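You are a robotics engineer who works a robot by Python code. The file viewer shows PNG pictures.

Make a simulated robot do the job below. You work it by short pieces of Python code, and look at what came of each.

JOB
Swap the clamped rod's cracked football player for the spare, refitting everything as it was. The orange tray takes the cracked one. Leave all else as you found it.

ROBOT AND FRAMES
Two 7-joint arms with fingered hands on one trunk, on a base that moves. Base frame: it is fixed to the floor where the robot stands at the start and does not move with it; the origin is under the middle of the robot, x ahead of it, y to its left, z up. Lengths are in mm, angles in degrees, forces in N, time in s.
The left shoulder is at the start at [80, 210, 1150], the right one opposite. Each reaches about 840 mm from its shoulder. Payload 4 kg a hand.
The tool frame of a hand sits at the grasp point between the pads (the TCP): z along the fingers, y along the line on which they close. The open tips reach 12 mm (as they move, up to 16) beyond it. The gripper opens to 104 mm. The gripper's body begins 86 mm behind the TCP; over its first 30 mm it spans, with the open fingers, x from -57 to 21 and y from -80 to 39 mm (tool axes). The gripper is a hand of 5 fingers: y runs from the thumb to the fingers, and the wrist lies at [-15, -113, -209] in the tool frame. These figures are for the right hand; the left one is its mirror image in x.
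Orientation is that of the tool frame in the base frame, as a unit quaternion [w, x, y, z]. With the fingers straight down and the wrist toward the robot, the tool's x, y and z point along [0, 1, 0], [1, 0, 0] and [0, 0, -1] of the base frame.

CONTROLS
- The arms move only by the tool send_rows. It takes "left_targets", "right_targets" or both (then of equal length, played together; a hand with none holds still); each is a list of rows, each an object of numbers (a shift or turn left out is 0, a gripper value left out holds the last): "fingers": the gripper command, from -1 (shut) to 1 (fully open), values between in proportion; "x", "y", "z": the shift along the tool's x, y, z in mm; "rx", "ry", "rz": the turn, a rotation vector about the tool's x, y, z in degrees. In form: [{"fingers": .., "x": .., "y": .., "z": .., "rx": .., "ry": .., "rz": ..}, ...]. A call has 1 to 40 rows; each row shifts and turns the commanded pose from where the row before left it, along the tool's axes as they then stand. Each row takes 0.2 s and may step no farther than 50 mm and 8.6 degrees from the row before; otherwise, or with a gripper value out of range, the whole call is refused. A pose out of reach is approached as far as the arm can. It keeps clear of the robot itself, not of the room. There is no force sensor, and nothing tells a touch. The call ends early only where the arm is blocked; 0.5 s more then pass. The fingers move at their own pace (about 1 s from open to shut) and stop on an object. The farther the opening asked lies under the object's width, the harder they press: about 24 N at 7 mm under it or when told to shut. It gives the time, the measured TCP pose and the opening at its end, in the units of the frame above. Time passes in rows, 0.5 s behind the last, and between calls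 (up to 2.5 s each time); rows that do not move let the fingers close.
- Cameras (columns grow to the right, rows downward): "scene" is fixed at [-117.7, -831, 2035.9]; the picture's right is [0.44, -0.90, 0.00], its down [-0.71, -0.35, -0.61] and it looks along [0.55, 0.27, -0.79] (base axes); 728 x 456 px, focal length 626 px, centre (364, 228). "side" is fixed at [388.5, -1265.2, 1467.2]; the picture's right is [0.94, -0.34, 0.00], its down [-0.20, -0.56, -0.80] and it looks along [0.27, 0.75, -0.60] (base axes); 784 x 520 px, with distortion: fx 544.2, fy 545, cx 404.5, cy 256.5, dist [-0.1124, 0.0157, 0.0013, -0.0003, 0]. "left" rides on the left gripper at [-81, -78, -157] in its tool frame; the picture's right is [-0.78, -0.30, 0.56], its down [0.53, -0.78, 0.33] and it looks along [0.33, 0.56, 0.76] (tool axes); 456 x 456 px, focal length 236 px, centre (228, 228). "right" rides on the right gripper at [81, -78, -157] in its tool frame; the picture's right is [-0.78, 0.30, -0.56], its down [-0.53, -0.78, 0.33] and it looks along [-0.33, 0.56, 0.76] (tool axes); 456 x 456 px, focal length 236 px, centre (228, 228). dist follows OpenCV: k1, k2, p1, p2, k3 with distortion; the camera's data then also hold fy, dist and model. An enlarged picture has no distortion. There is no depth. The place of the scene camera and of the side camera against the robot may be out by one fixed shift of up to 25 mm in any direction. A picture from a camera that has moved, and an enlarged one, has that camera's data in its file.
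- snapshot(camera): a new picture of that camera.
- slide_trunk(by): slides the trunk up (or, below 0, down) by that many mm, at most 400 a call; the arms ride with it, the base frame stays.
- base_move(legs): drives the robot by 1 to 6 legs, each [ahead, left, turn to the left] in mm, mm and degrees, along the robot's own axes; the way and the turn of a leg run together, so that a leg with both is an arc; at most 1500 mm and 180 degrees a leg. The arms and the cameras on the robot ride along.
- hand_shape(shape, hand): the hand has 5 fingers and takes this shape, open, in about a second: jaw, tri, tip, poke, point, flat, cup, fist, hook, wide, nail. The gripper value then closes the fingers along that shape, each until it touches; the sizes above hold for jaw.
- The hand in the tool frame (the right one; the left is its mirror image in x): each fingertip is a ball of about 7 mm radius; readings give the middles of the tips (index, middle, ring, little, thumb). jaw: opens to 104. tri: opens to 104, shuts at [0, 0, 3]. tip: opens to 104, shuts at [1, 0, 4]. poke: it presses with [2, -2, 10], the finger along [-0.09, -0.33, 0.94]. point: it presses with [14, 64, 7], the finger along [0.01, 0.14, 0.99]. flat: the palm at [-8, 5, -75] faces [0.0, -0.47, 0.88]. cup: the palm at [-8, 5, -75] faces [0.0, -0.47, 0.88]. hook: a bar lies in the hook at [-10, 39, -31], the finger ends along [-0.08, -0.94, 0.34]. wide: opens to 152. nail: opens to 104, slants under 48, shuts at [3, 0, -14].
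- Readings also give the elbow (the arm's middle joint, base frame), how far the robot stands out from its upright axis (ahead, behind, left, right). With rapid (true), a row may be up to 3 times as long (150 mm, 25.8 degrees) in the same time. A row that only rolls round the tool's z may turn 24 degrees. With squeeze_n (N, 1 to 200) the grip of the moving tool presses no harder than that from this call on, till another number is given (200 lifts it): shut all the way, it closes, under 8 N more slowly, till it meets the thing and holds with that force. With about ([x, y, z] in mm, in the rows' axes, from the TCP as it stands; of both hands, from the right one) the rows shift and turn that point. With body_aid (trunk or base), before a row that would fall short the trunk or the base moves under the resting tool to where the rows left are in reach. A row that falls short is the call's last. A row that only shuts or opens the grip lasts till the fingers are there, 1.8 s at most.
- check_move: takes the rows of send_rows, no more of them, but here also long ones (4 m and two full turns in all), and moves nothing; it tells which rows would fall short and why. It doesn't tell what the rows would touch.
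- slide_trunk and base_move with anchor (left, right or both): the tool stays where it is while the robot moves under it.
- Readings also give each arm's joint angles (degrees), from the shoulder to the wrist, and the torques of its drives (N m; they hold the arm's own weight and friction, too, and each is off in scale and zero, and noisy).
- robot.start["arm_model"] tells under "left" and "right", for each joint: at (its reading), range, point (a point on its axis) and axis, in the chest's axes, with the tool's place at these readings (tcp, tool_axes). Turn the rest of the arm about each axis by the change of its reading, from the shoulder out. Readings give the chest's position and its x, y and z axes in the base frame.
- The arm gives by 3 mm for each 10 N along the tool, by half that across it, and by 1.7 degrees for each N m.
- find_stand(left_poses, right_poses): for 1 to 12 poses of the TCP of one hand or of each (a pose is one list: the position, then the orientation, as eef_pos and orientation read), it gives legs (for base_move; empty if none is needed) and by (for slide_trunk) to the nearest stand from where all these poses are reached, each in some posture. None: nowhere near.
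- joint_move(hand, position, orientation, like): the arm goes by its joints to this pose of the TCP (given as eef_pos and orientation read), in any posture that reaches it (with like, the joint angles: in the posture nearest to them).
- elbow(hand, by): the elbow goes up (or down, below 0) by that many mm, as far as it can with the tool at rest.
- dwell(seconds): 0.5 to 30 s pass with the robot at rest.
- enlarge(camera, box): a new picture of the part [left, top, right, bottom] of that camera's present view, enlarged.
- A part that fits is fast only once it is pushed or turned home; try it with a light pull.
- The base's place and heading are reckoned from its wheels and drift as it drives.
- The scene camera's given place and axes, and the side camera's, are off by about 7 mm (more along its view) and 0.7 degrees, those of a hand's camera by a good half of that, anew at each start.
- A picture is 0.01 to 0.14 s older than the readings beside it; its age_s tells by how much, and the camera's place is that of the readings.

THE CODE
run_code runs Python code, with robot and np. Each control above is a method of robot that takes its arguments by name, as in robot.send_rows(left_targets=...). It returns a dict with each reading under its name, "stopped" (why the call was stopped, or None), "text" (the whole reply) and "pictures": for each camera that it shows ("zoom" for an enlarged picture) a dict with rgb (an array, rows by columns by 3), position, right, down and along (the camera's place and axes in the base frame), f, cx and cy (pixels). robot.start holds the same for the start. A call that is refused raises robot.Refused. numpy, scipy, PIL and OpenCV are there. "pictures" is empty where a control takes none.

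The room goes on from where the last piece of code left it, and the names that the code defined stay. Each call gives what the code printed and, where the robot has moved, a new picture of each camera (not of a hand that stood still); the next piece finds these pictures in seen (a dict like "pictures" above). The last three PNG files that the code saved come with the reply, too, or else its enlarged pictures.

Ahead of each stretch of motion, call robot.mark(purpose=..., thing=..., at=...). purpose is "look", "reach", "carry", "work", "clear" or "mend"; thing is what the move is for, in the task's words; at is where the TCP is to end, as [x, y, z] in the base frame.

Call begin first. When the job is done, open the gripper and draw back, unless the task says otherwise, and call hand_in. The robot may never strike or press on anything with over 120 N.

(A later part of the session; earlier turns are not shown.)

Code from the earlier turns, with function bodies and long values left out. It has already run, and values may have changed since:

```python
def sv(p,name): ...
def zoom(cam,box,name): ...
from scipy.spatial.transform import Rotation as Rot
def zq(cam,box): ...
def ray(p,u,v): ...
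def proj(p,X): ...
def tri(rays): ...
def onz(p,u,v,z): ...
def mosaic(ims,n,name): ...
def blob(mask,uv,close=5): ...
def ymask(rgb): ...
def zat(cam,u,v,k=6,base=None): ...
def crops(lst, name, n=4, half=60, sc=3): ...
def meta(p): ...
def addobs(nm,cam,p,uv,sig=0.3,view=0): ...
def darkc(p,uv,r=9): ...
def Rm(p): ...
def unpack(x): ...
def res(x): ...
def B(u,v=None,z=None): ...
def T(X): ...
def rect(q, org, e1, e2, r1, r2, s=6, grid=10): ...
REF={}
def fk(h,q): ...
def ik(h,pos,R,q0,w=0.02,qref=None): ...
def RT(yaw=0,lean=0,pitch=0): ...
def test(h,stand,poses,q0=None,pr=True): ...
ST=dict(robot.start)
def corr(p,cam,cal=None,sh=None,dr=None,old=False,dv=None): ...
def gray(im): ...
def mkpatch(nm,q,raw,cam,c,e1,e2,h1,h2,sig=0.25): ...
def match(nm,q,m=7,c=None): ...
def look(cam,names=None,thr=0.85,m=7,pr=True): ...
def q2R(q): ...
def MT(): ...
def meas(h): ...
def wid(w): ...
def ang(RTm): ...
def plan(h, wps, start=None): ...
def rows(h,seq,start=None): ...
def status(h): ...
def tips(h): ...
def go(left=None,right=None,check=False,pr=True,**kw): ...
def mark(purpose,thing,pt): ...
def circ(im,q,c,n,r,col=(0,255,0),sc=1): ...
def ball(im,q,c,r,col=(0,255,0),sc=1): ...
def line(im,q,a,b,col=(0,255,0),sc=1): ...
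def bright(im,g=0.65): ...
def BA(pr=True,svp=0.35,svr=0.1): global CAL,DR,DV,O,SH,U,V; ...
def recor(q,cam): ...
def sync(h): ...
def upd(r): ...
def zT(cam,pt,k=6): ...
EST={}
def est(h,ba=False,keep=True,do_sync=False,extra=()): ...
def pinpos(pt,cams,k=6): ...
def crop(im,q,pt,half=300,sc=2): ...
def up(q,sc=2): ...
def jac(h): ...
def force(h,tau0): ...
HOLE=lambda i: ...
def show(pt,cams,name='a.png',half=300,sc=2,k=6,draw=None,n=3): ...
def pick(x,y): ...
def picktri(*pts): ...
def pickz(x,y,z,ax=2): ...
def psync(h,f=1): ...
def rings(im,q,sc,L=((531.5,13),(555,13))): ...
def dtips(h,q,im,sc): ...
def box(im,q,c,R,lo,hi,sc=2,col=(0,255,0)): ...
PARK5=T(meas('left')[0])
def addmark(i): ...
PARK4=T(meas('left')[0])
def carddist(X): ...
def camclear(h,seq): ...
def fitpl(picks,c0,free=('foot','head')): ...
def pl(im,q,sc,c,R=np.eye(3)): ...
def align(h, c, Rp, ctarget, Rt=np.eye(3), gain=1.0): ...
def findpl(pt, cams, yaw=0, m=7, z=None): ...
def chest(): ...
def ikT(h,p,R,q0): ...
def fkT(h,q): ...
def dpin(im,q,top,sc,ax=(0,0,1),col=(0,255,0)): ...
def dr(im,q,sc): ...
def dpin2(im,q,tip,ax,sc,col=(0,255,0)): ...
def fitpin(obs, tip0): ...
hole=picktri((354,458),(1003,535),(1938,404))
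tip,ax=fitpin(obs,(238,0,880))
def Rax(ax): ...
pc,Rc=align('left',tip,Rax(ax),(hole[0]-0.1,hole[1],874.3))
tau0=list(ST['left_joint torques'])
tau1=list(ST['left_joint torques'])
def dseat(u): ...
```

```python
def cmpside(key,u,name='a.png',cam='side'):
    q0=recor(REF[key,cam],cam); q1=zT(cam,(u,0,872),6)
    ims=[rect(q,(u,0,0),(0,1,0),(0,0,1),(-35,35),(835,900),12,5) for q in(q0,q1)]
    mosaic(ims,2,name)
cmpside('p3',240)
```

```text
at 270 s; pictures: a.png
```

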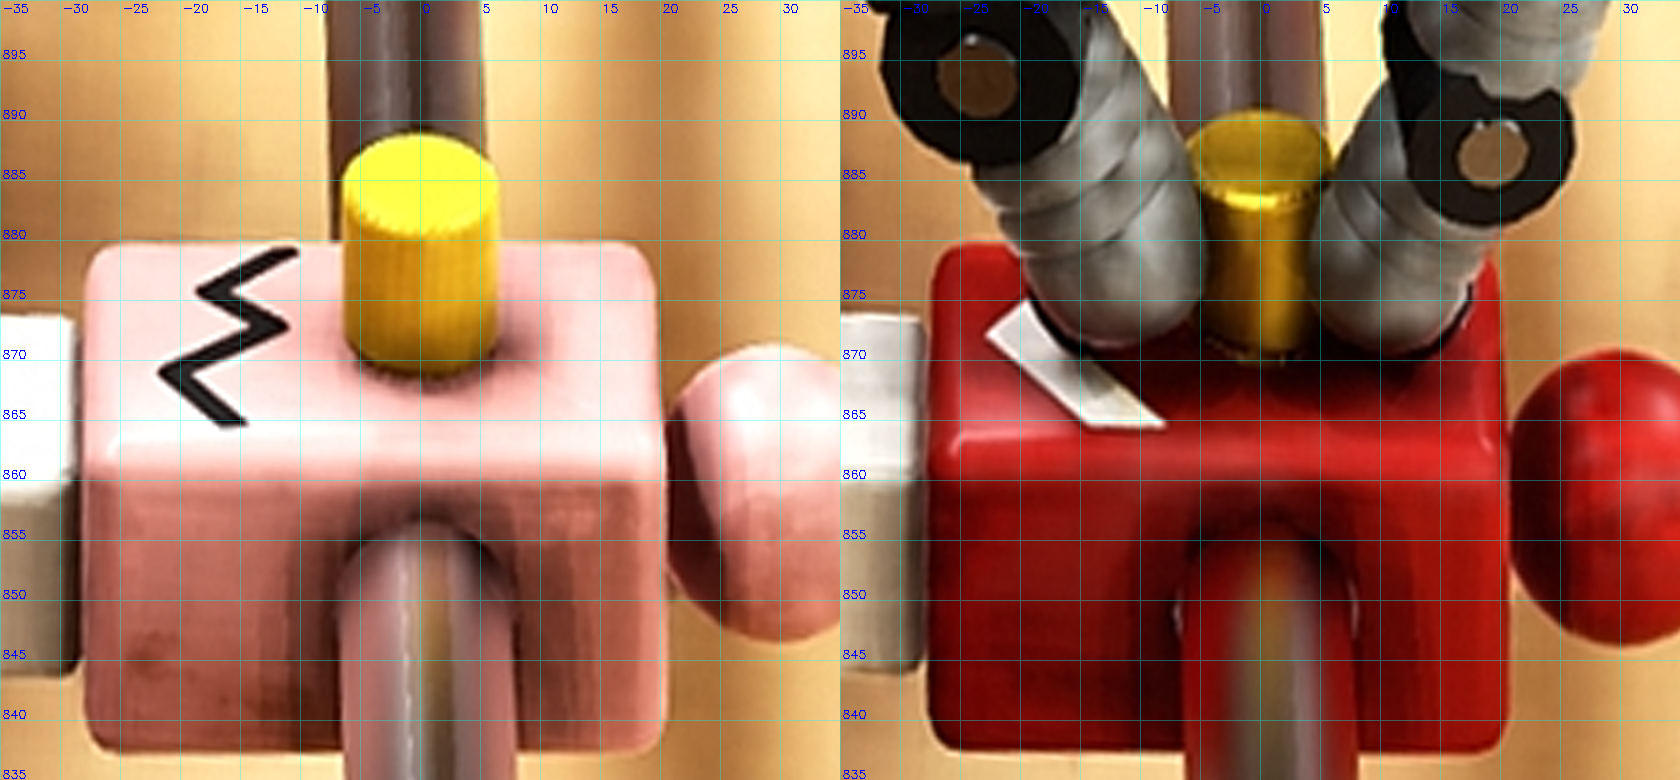

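```python
mark('work','pin for the spare player',(239.5,0.5,896))
go(left=[dict(d=(0,0,2.5),w=11,n=1),dict(w=19,n=1),dict(d=(-1,-0.3,17),n=2),dict(w=0,n=1)])
tau2=list(ST['left_joint torques']); est('left',keep=False); print(np.array(ST['left_fingertips']))
show((240,0,888),['scene','side','left'],name='a.png',half=330,k=6,sc=3)
```

```text
left T [239.4    0.03 898.72] ang [-0.19  0.1  -2.27] | meas-cmd [-0.57  0.73 -3.05] [ 0.02 -0.36 -0.2 ] w 0.0 t 272.4
   q [73.4, 14.2, -91.9, 128.7, -0.4, -91.3, 23.1] tau [0.65, 1.98, 0.67, 5.07, -0.43, 0.7, 0.02] elbow [ 104. -316.  910.]
 est left 4 pts dv [-1.09  0.68  0.48 -0.1  -0.    0.05] res 0.10 T [239.04  -1.19 899.15] ang [-0.14  0.01 -2.3 ] est-cmd [-0.93 -0.5  -2.62]
[[ -1.2   5.3   3.7]
 [  8.5  -4.5 -46.6]
 [ 25.4  -7.2 -56.1]
 [ 36.5  -7.5 -62.1]
 [  0.1  -6.7   3.5]]
at 272 s; pictures: scene, left, side, a.png
```

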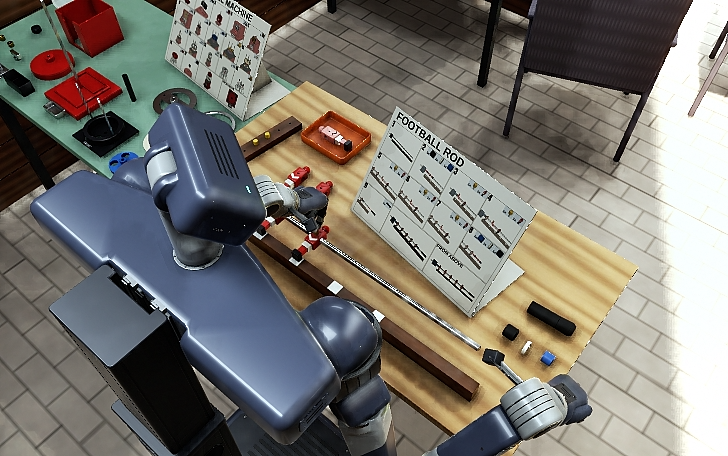

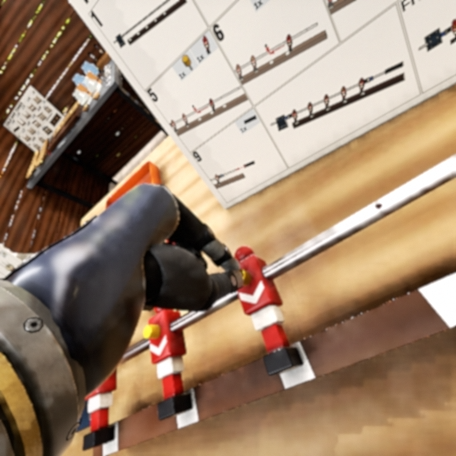

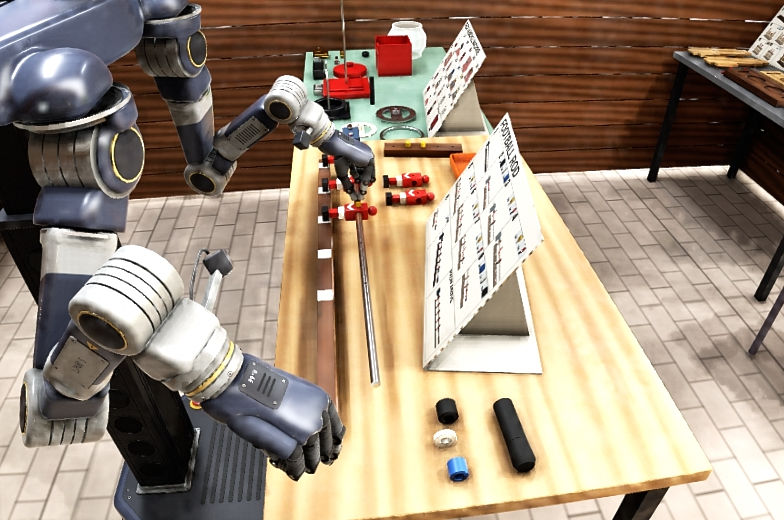

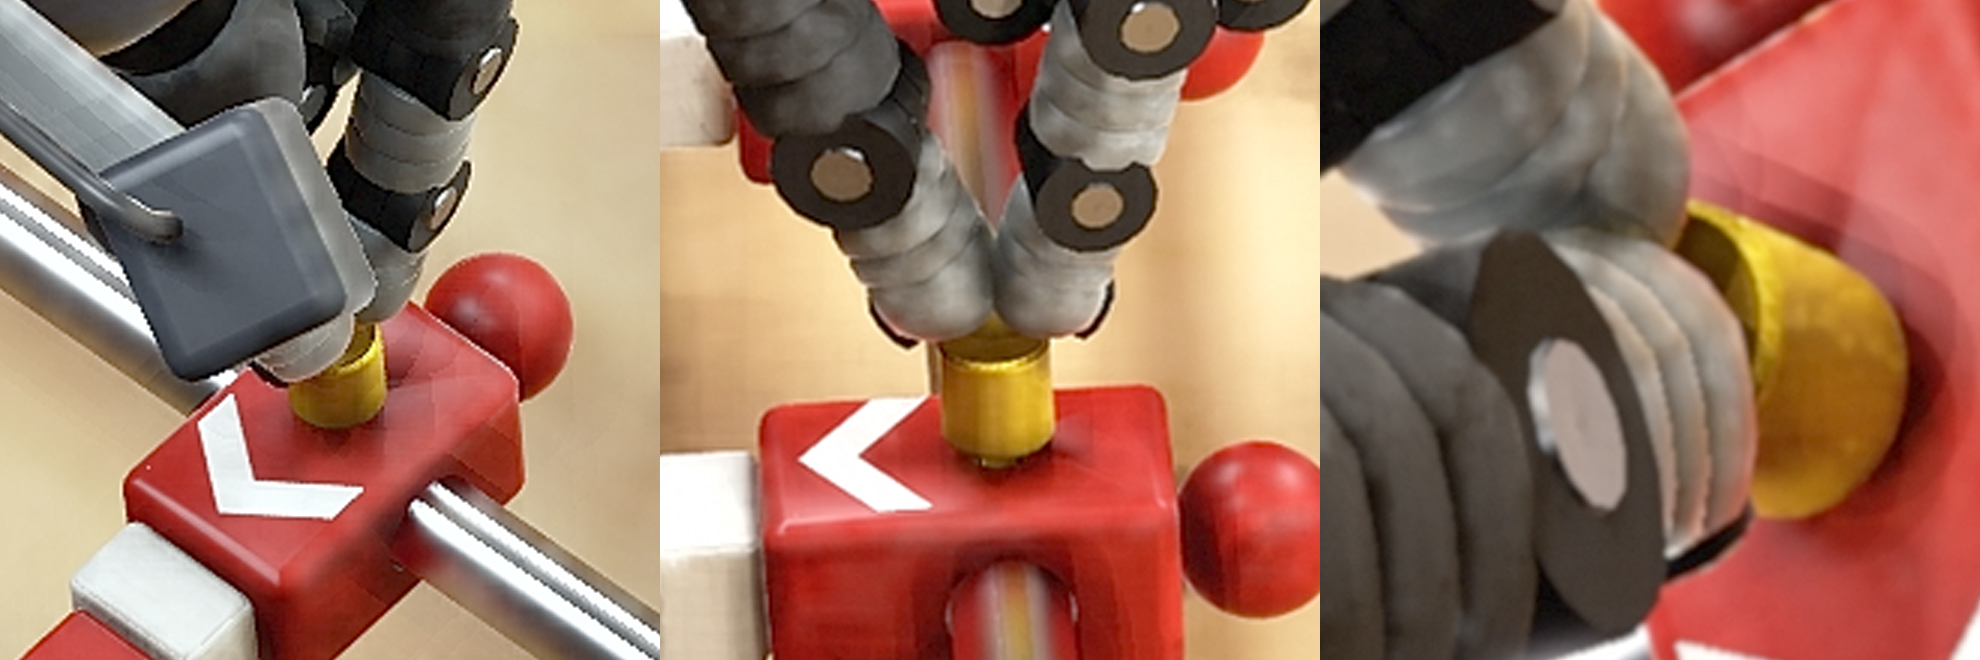

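```python
go(left=[dict(d=(0,0.5,-9.5),n=5)])
print('F',MT().T@force('left',tau2))
est('left',keep=False); print(np.array(ST['left_fingertips']))
cmpside('p3',240)
```

```text
left T [239.48  -0.77 893.52] ang [-0.1  -0.03 -2.61] | meas-cmd [-0.48 -0.57  1.25] [ 0.36 -0.49 -0.11] w 0.0 t 273.8
   q [79.0, 14.4, -97.9, 128.4, -0.7, -89.2, 23.8] tau [0.31, 1.54, -0.11, 0.96, 0.11, -0.53, -0.08] elbow [ 102. -324.  909.]
F [ -0.87   0.4  -12.06]
 est left 4 pts dv [-0.5   0.4  -0.08 -0.    0.   -0.  ] res 0.06 T [239.21  -1.34 893.44] ang [-0.11 -0.03 -2.61] est-cmd [-0.76 -1.15  1.17]
[[ -3.8   2.9   4.3]
 [  8.5  -2.2 -59. ]
 [ 24.5  -4.7 -64.9]
 [ 37.3  -5.2 -69.7]
 [  1.3  -5.5   2.5]]
at 274 s; pictures: scene, left, side, a.png
```

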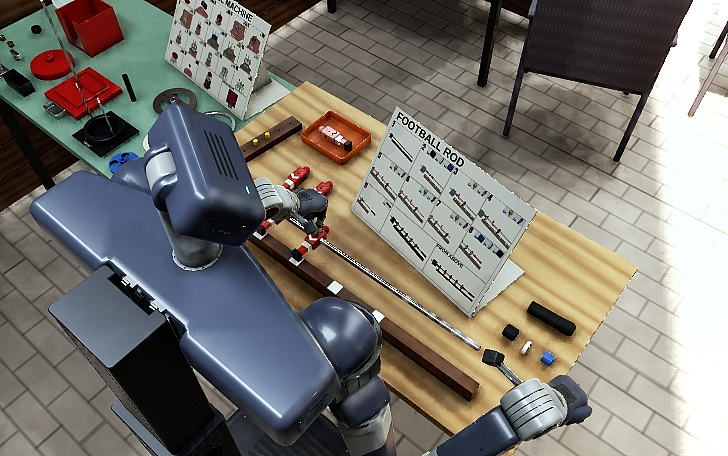

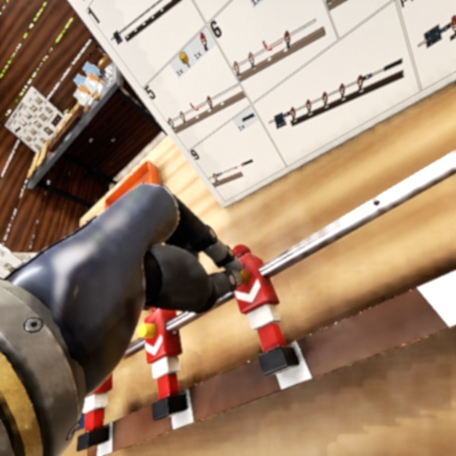

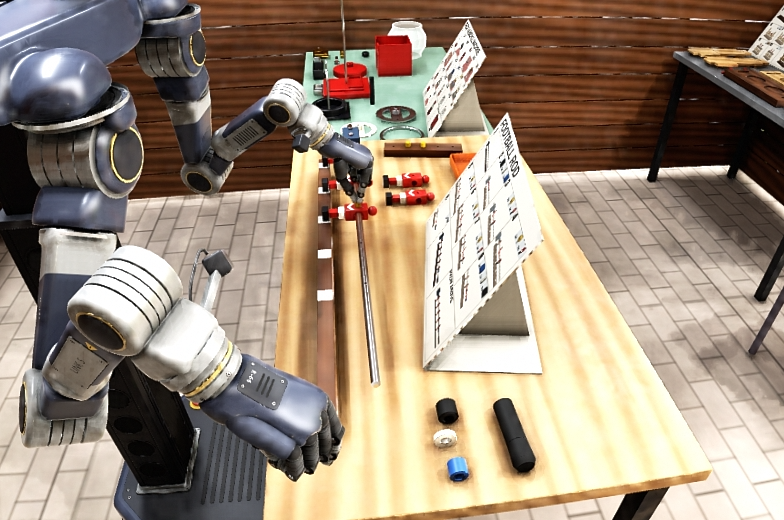

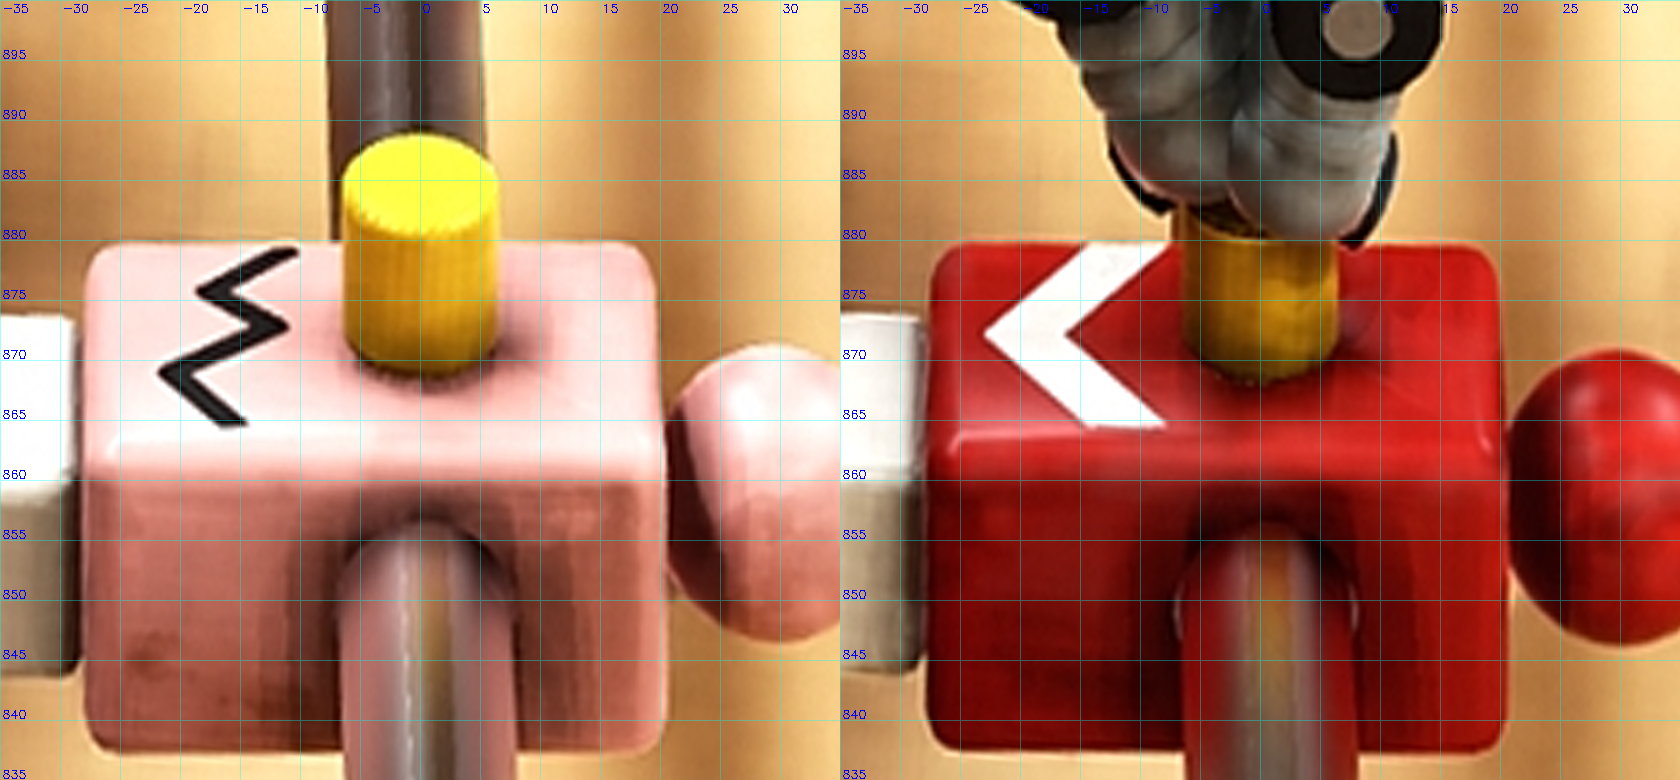

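```python
mark('work','pin for the spare player',(239.5,0.5,885))
go(left=[dict(d=(0,0.3,8),w=6,n=1),dict(d=(0,0.3,0),w=20,n=1),dict(d=(0,0,-14.5),n=2),dict(w=0,n=1),dict(n=2)],squeeze_n=7)
tau3=list(ST['left_joint torques']); est('left',keep=False)
go(left=[dict(d=(0,0,2.2),n=2)])
print('F',MT().T@force('left',tau3)); est('left',keep=False)
cmpside('p3',240)
```

```text
left T [238.3   -0.53 884.02] ang [-0.1   0.17 -2.18] | meas-cmd [-1.67 -0.93 -1.75] [-0.07 -0.3  -0.11] w 7.9 t 277.2
   q [83.7, 14.2, -102.7, 127.3, -1.1, -87.4, 23.6] tau [0.34, 1.15, 0.7, 3.99, -0.28, 0.66, 0.0] elbow [ 104. -328.  908.]
 est left 3 pts dv [ 1.2  -0.35 -0.04 -0.06 -0.01 -0.03] res 0.07 T [238.39   0.74 883.95] ang [-0.13  0.11 -2.21] est-cmd [-1.58  0.33 -1.82]
left T [238.38   0.   884.42] ang [-0.1   0.17 -2.18] | meas-cmd [-1.59 -0.4  -3.55] [-0.07 -0.3  -0.11] w 7.5 t 277.9
   q [82.9, 13.7, -101.8, 127.2, -1.4, -87.8, 23.1] tau [0.22, 0.86, 0.83, 5.13, -0.34, 1.29, 0.06] elbow [ 106. -332.  911.]
F [-1.17  0.45  3.15]
 est left 3 pts dv [-0.32  0.15 -0.37 -0.05 -0.01  0.09] res 0.05 T [238.36  -0.37 884.02] ang [-0.01  0.12 -2.21] est-cmd [-1.61 -0.77 -3.95]
at 278 s; pictures: scene, left, side, a.png
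```

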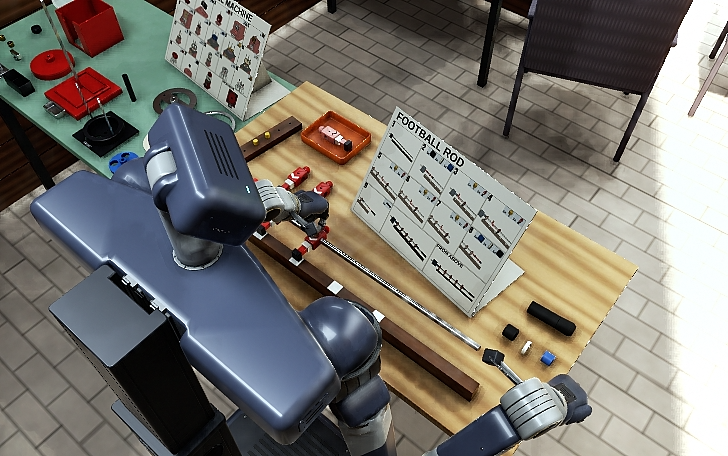

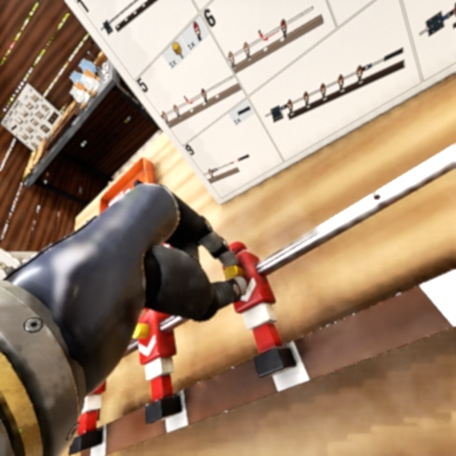

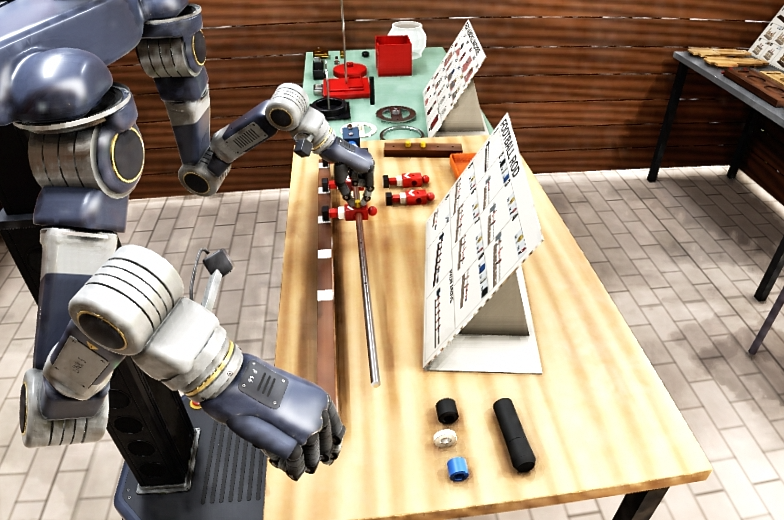

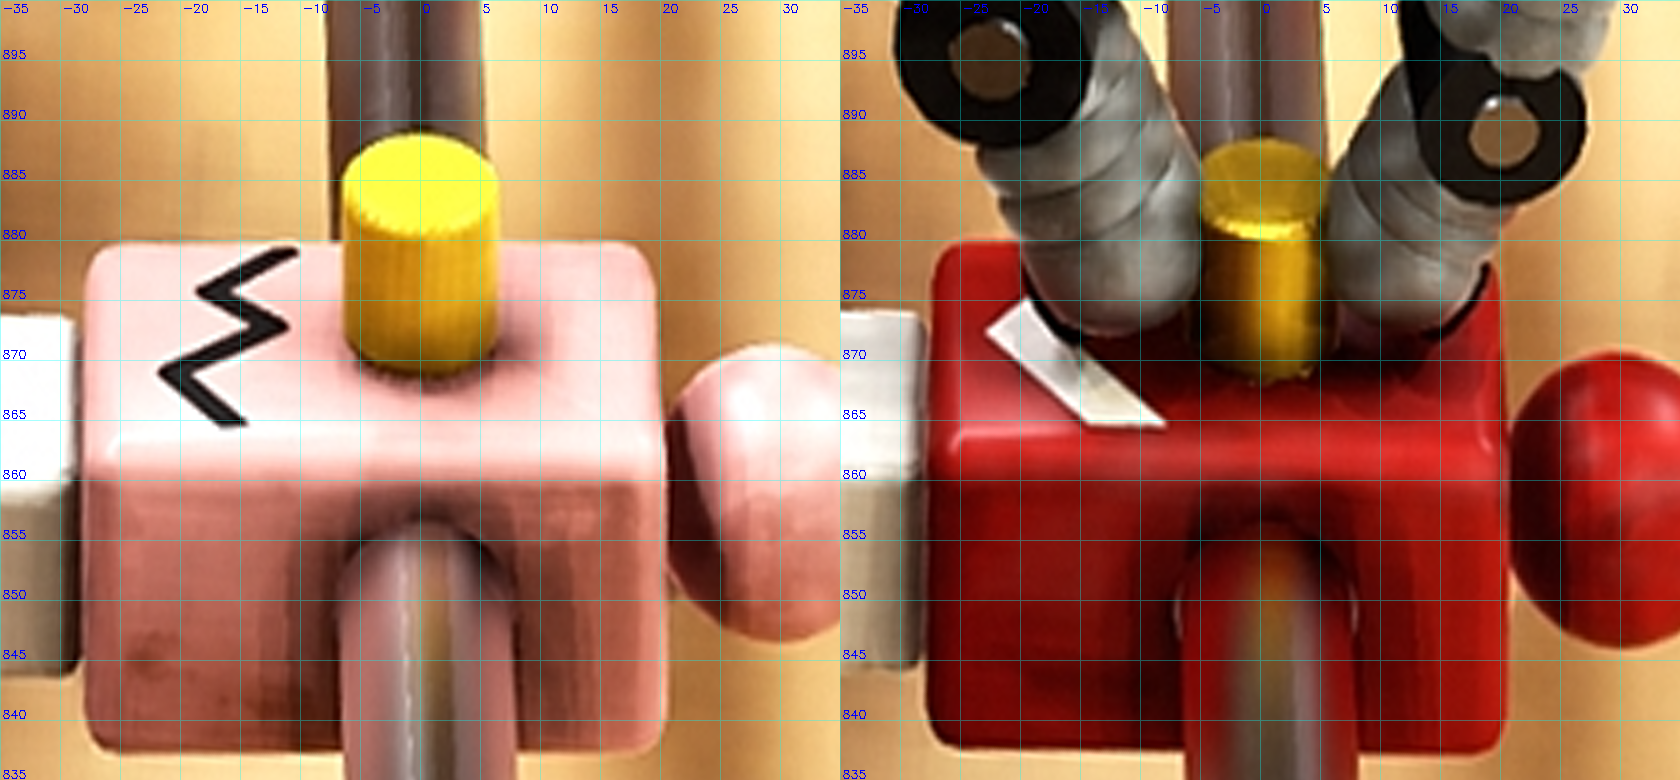

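```python
print(PARK4,PARK5)
o4=findpl((121,143.3,812.4),['scene','side']); o5=findpl((39.7,143.3,812.4),['scene','side'])
show((80,130,815),['scene','side'],name='a.png',half=450,k=4,sc=2,n=2)
```

```text
[120.81 124.98 815.04] [ 39.72 125.21 814.79]
  scene 0.94 [121.83 143.89 812.4 ]
  side 0.98 [121.5  143.67 812.4 ]
  tri [122.1  143.61 812.79] [0.04 0.04]
  scene 0.98 [ 40.04 144.43 812.4 ]
  side 0.97 [ 39.49 144.49 812.4 ]
  tri [ 40.2  144.33 812.73] [0.1 0.1]
at 278 s; pictures: a.png
```

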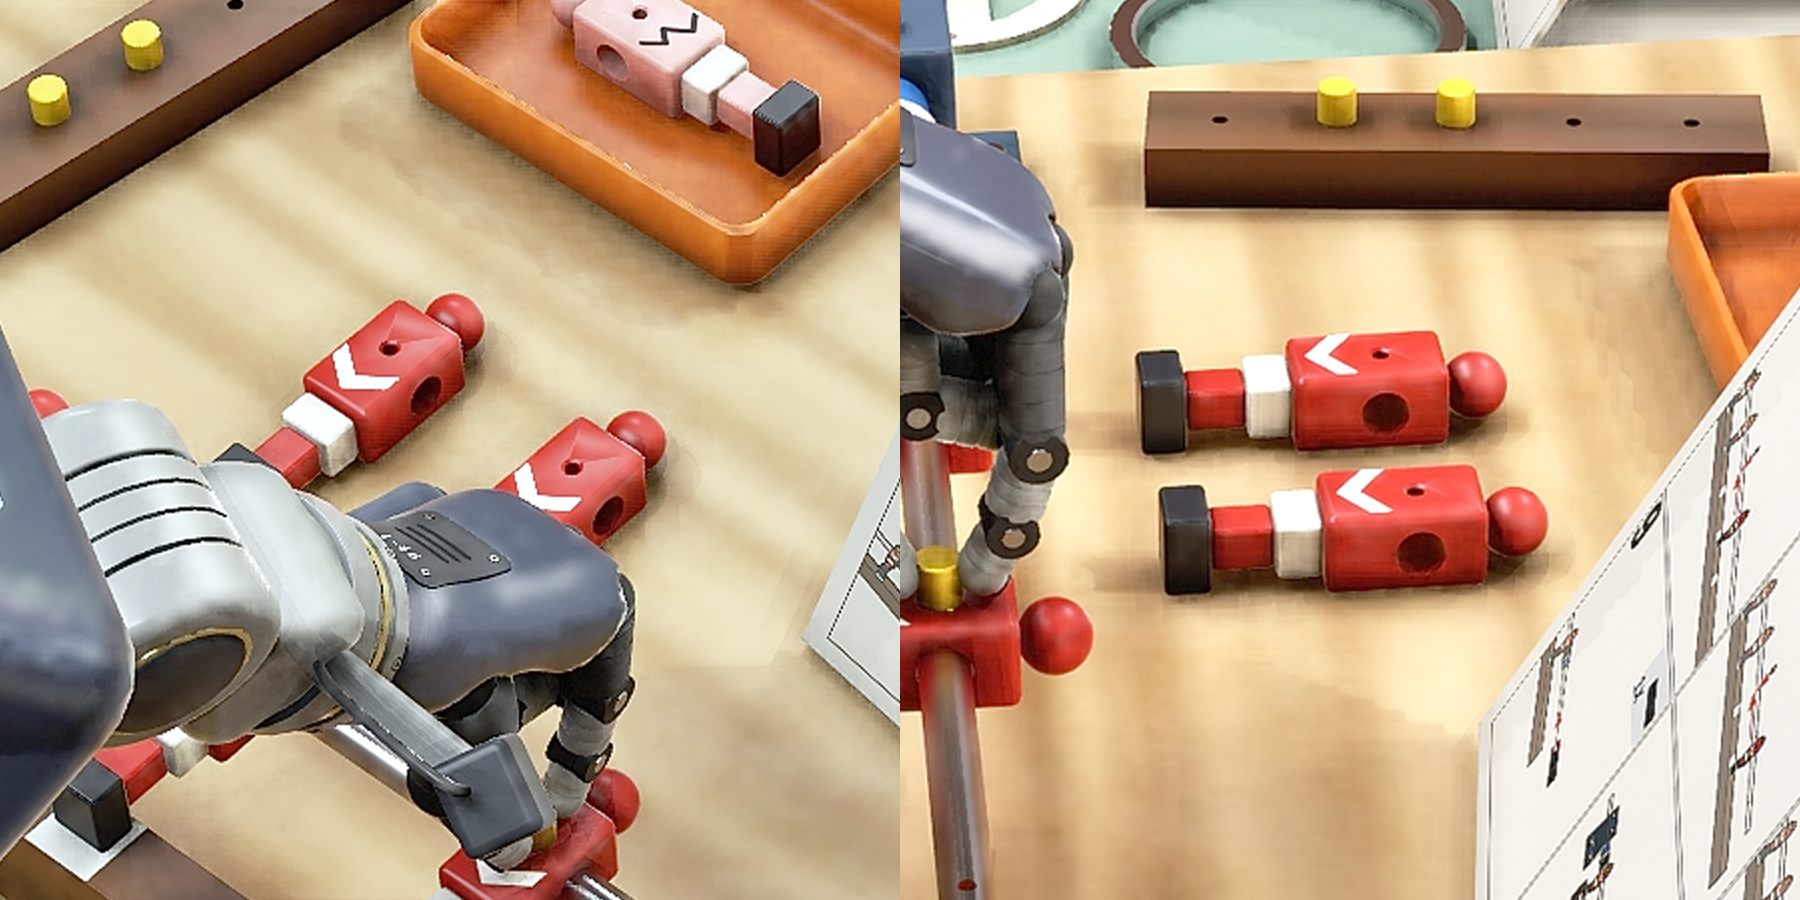

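```python
c4=np.array([122.0,143.7,812.8]); c5=np.array([40.2,144.3,812.7])
show((80,130,815),['scene','side'],name='b.png',half=450,k=5,sc=2,n=2,draw=lambda im,q,sc:(pl(im,q,sc,c4),pl(im,q,sc,c5)))
g4=c4+[0,-18.3,3.8]
mark('clear','pin for the spare player',(238,0,905))
go(left=[dict(d=(0,0,-1.5),w=12,n=1),dict(w=22,n=1)],pr=False)
mark('reach','player for the fourth place',g4)
wp=[dict(d=(0,0,20),n=1),dict(p=(222,14,918),R=RT(-10),n=2),dict(p=(130,115,885),R=RT(-80),w=46,n=9),dict(p=(g4[0],g4[1],862),R=RT(-90),n=2),dict(p=(g4[0],g4[1],840),n=2)]
print(camclear('left',plan('left',wp)))
go(left=wp)
est('left',keep=False,extra=['hole4','hole5'])
findpl(c4,['scene','left'])
show((122,125,822),['scene','side','left'],name='a.png',half=330,k=5,sc=2,draw=lambda im,q,sc:(dtips('left',q,im,sc),pl(im,q,sc,c4)))
```

```text
[156. 152. 148. 137. 127. 117. 108.  99.  93.  87.  83.  80.  75.  71.  66.  62.]
left T [122.98 126.33 836.42] ang [-90.     0.24  -0.09] | meas-cmd [ 0.98  0.93 -3.58] [ 0.24 -0.09 -0.  ] w 44.7 t 283.6
   q [45.4, 56.1, -58.9, 55.1, 82.4, -91.7, -89.6] tau [0.07, 12.96, 3.44, 3.99, 0.78, -0.01, 0.06] elbow [  -6. -160. 1021.]
 est left 11 pts dv [ 0.35  0.53 -1.21  0.12 -0.11  0.01] res 0.11 T [122.32 126.58 835.29] ang [-89.99   0.32   0.06] est-cmd [ 0.32  1.18 -4.71]
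  scene 0.98 [122.06 143.54 812.8 ]
  left 0.98 [121.71 143.53 812.8 ]
  tri [121.86 143.71 812.48] [0.02 0.02]
at 284 s; pictures: scene, left, side, b.png, a.png
```

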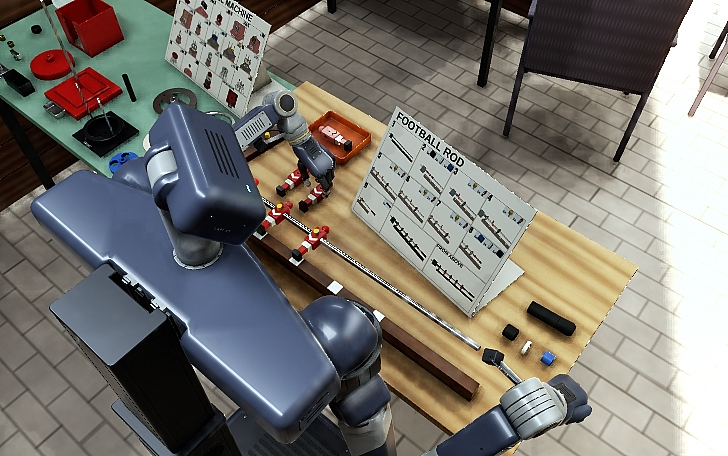

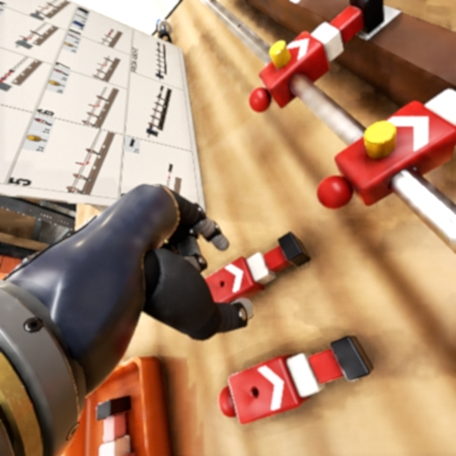

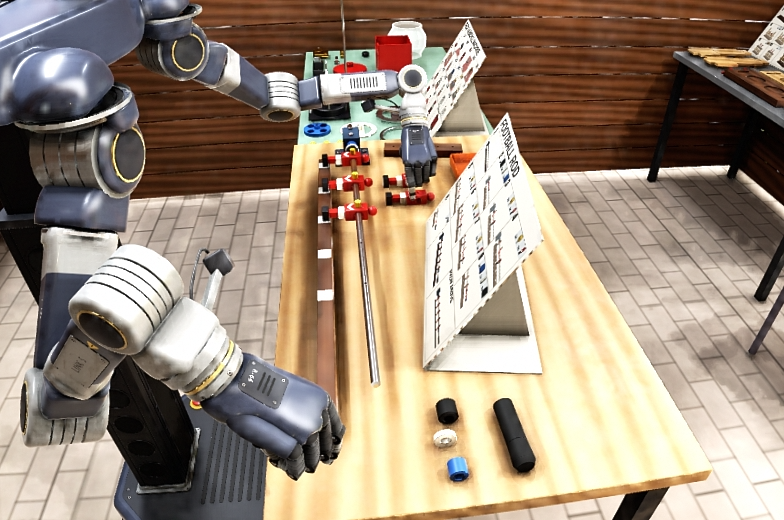

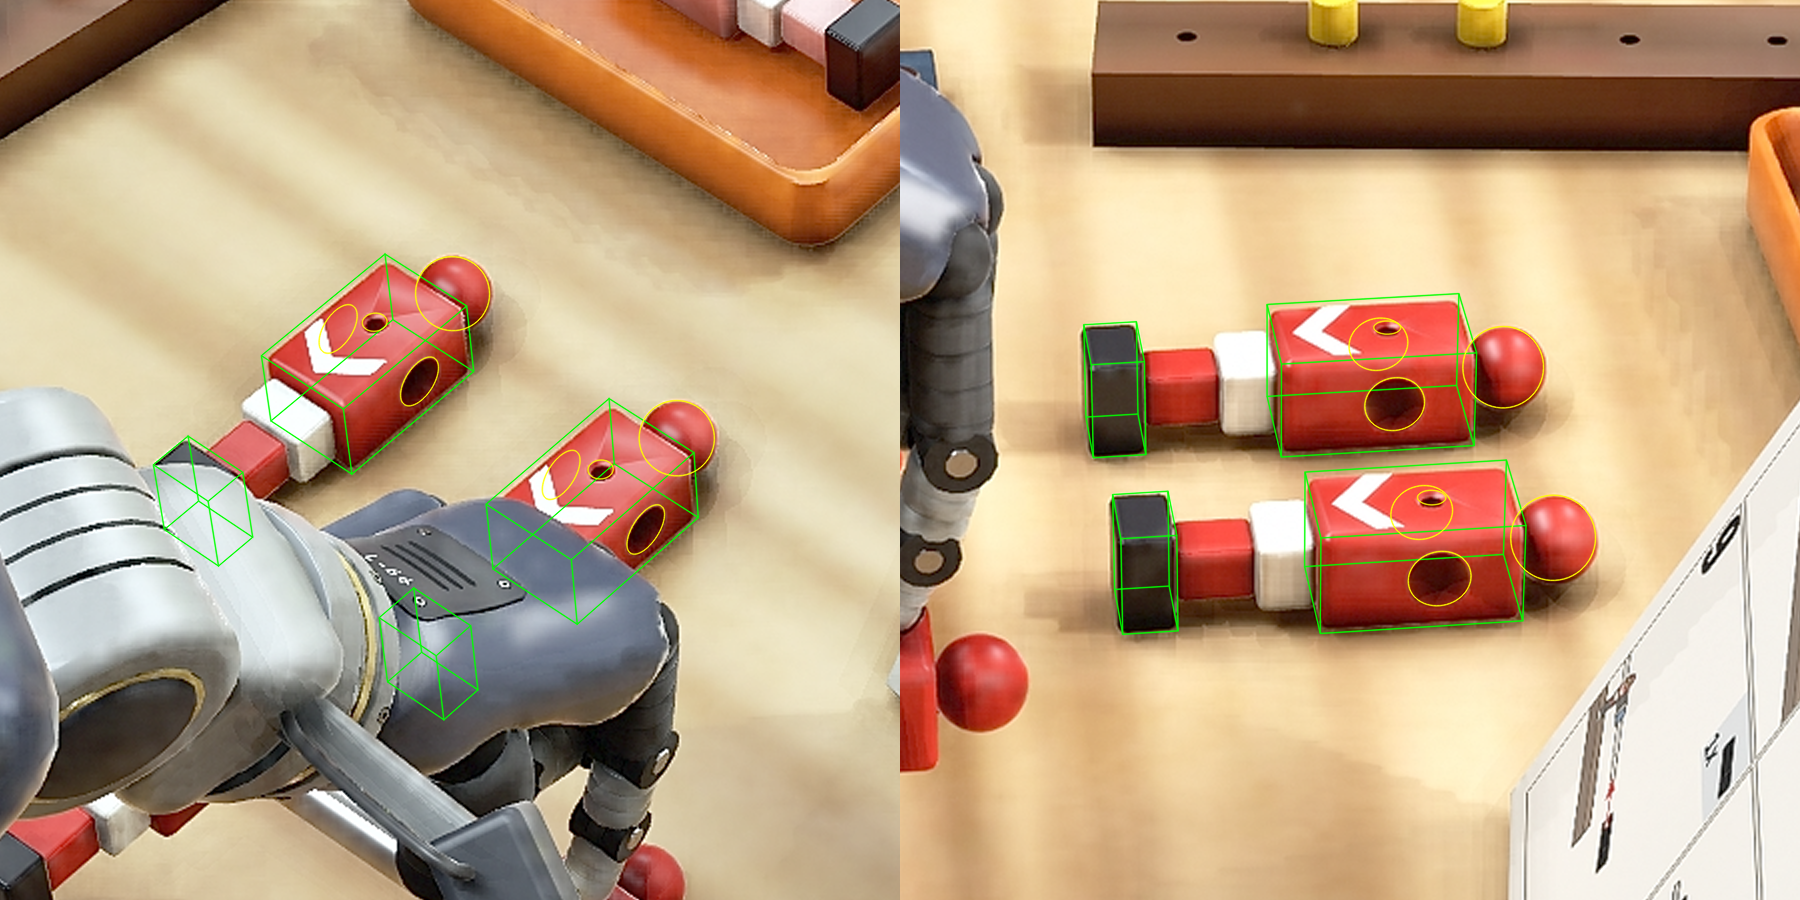

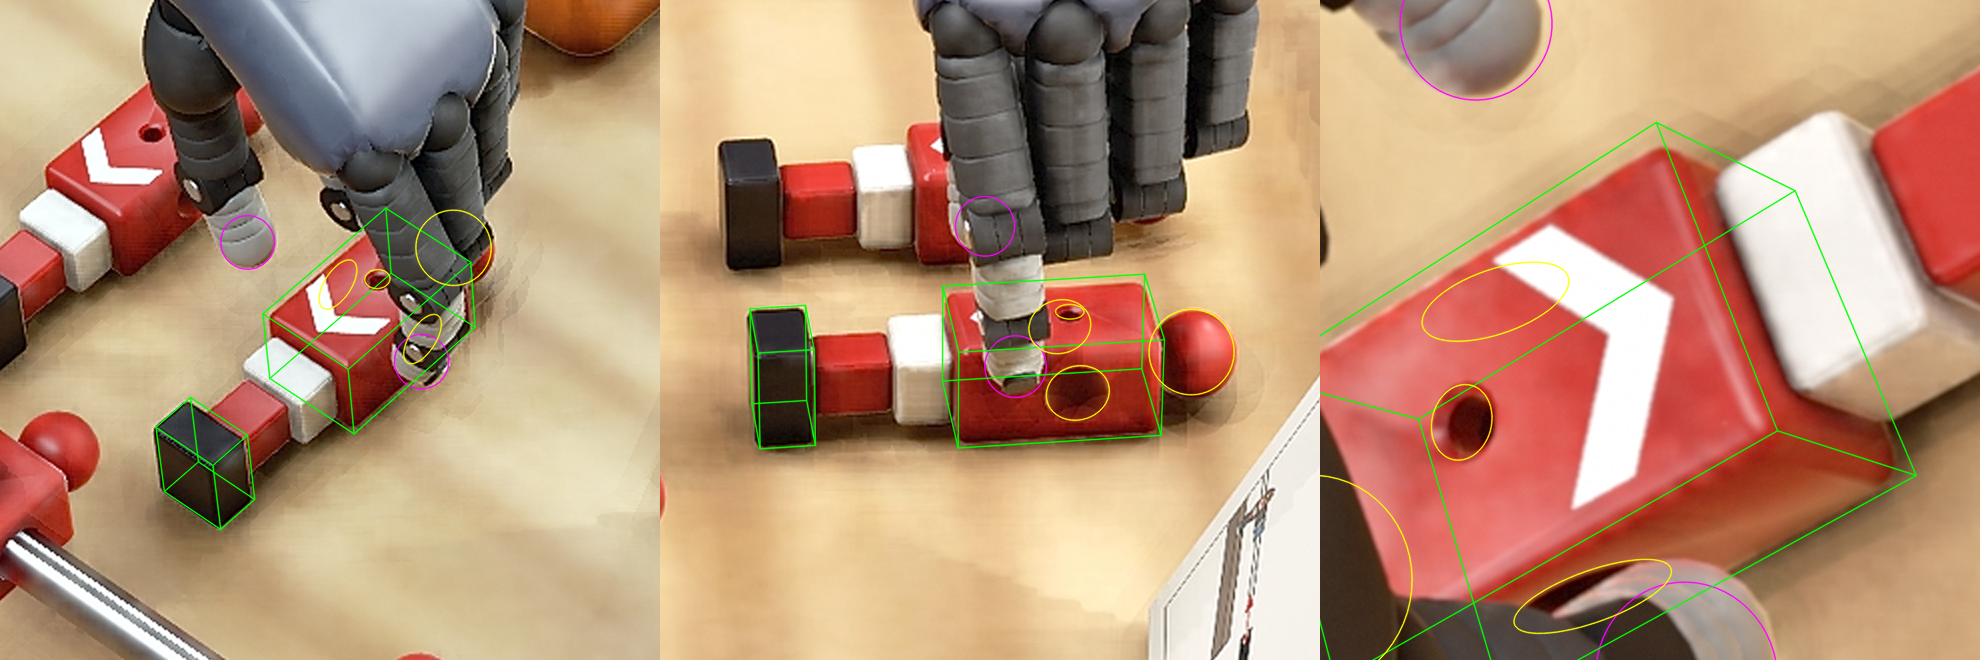

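```python
go(left=[dict(d=(-0.3,-1.1,-18.5),w=40,n=3,e='o'),dict(w=0,n=1),dict(n=3)],squeeze_n=16)
est('left',keep=False,extra=['hole4','hole5']); print(np.array(ST['left_fingertips']))
o=findpl(c4,['scene','left'])
show((122,125,822),['scene','side','left'],name='a.png',half=330,k=5,sc=2,draw=lambda im,q,sc:(dtips('left',q,im,sc),pl(im,q,sc,c4)))
```

```text
left T [121.78 125.33 818.62] ang [-90.     0.24  -0.09] | meas-cmd [ 0.08  1.03 -2.88] [ 0.24 -0.09 -0.  ] w 24.5 t 286.4
   q [45.4, 55.2, -60.6, 53.2, 82.8, -89.5, -91.7] tau [0.33, 13.31, 3.79, 3.75, 0.83, -0.08, 0.02] elbow [  -0. -161. 1020.]
 est left 10 pts dv [ 0.47  0.18  0.46 -0.04 -0.04  0.02] res 0.09 T [121.5  125.76 819.09] ang [-89.98   0.29  -0.12] est-cmd [-0.2   1.46 -2.41]
[[  0.5  17.2   3.9]
 [  7.6  -3.  -57.1]
 [ 24.7  -6.4 -63.9]
 [ 35.7  -7.2 -69.1]
 [  0.4 -21.8   3.7]]
  scene 0.91 [121.62 143.57 812.8 ]
  left 0.98 [121.61 143.53 812.8 ]
  tri [121.62 143.56 812.79] [0.02 0.02]
at 286 s; pictures: scene, left, side, a.png
```

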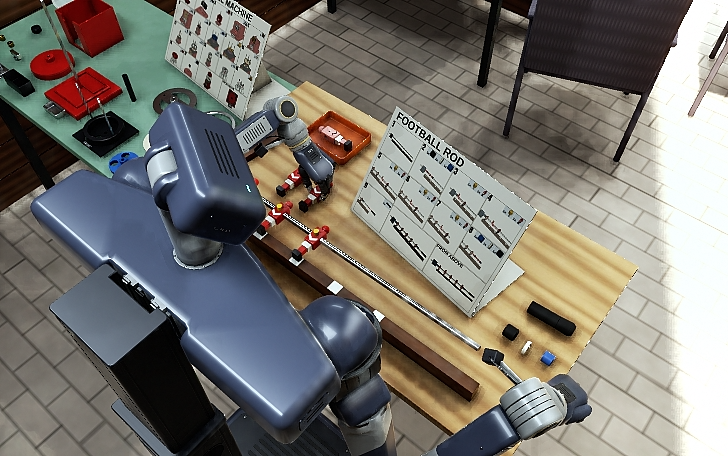

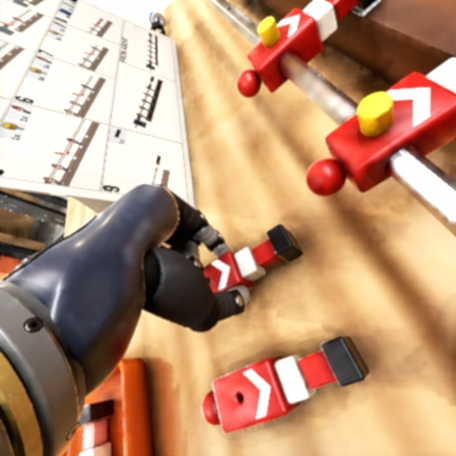

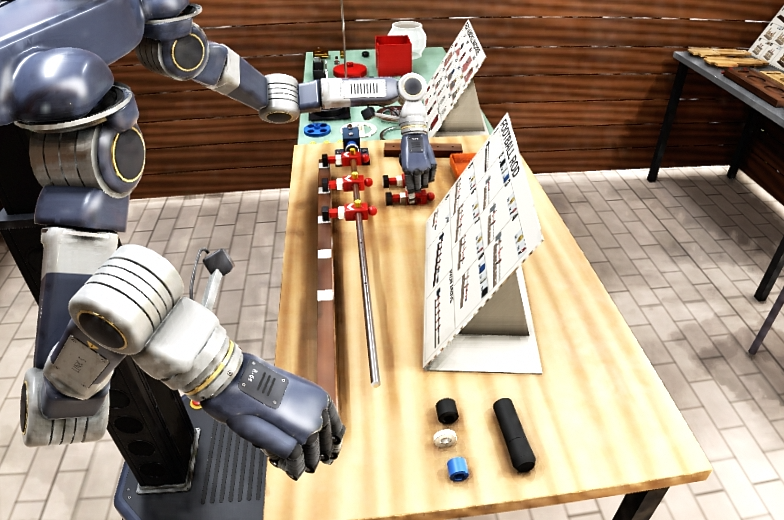

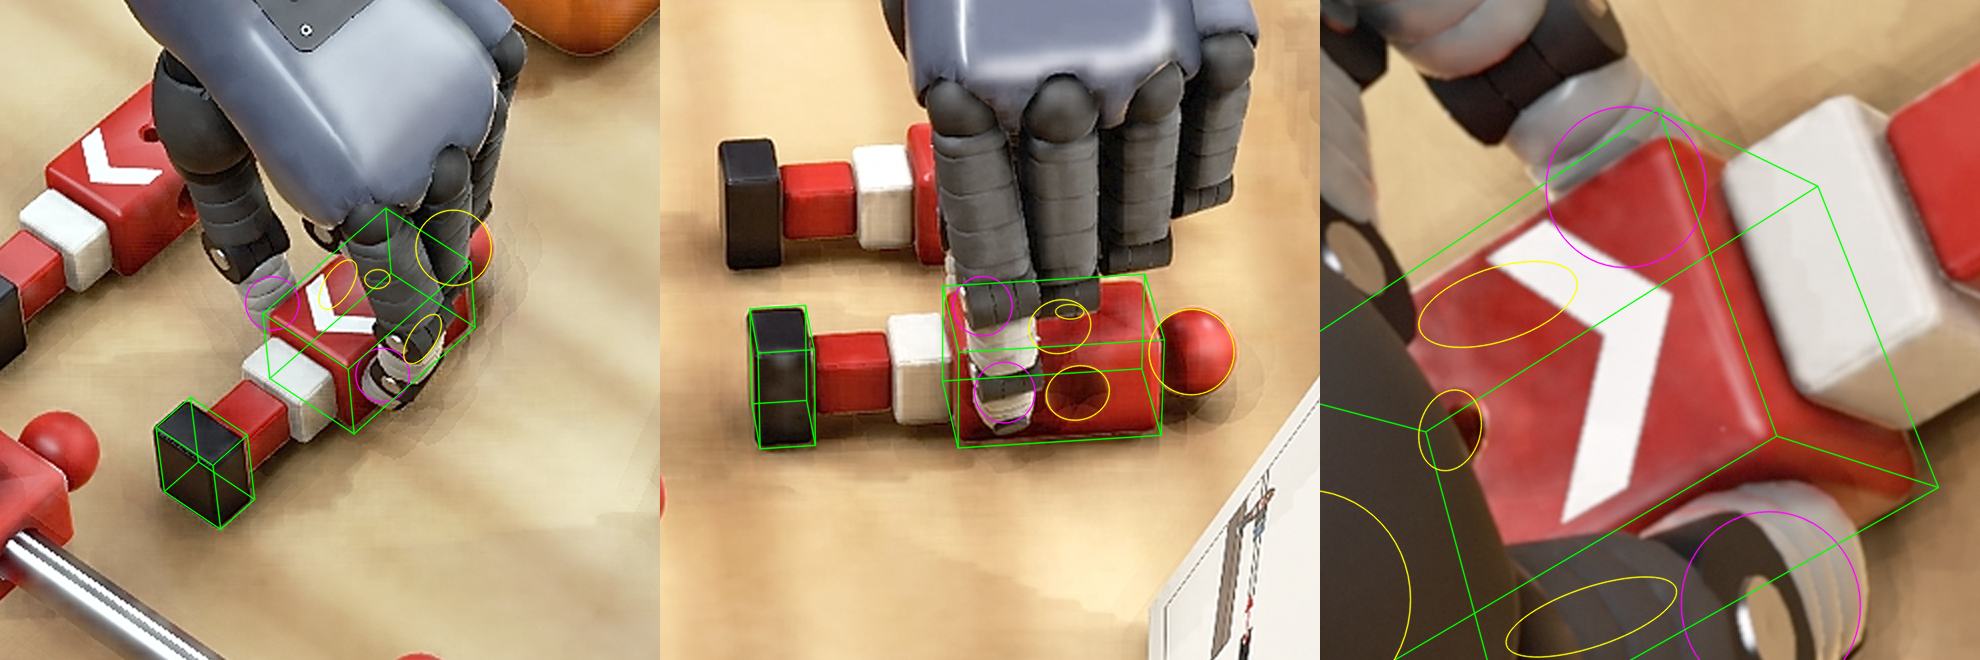

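```python
offP=np.array([-0.1,-17.8,6.3])
mark('carry','player for the fourth place',np.array([360,0.1,859.2])+offP)
wp=[dict(d=(0,0,12),n=2),dict(p=(123,118,880),n=2),dict(p=(135,85,918),n=2),dict(p=(175,25,928),n=2),dict(p=(245,-15,930),n=2),dict(p=(680,-18,926),n=10),dict(p=(720,-18,905),n=2),dict(p=(728,-17.7,873),n=3,e='o')]
print(camclear('left',plan('left',wp)))
go(left=wp,check=True)
go(left=wp)
EST['left']=meas('left'); cg=T(meas('left')[0])-offP; print(cg)
o=findpl(cg,['scene','left'])
show(cg+[0,-20,0],['scene','side','left'],name='a.png',half=330,k=5,sc=2)
```

```text
[ 59.  61.  71.  81.  97. 115. 133. 157. 169. 182. 176. 169. 163. 157. 151. 145. 139. 133. 131. 140. 143. 149. 146. 143. 141.]
25 rows every row is in reach
left fingertips at the last pose, as now bent (base frame): [[502.0, -825.0, 871.0], [514.0, -806.0, 932.0], [532.0, -807.0, 939.0], [543.0, -808.0, 944.0], [511.0, -787.0, 871.0]]
left T [728.53 -18.45 873.62] ang [-90.24  -0.09  -0.24] | meas-cmd [ 0.53 -0.75  0.62] [-0.09 -0.24 -0.24] w 24.5 t 292.2
   q [-35.3, 65.7, -58.8, 42.0, 65.5, -55.6, -24.1] tau [0.44, 16.05, 3.25, 4.09, 0.28, 0.74, 0.02] elbow [ 324.  -89. 1066.]
[728.63  -0.65 867.32]
  scene no match 0.37
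  left 0.98 [728.3   -0.5  867.32]
at 292 s; pictures: scene, left, side, a.png
```

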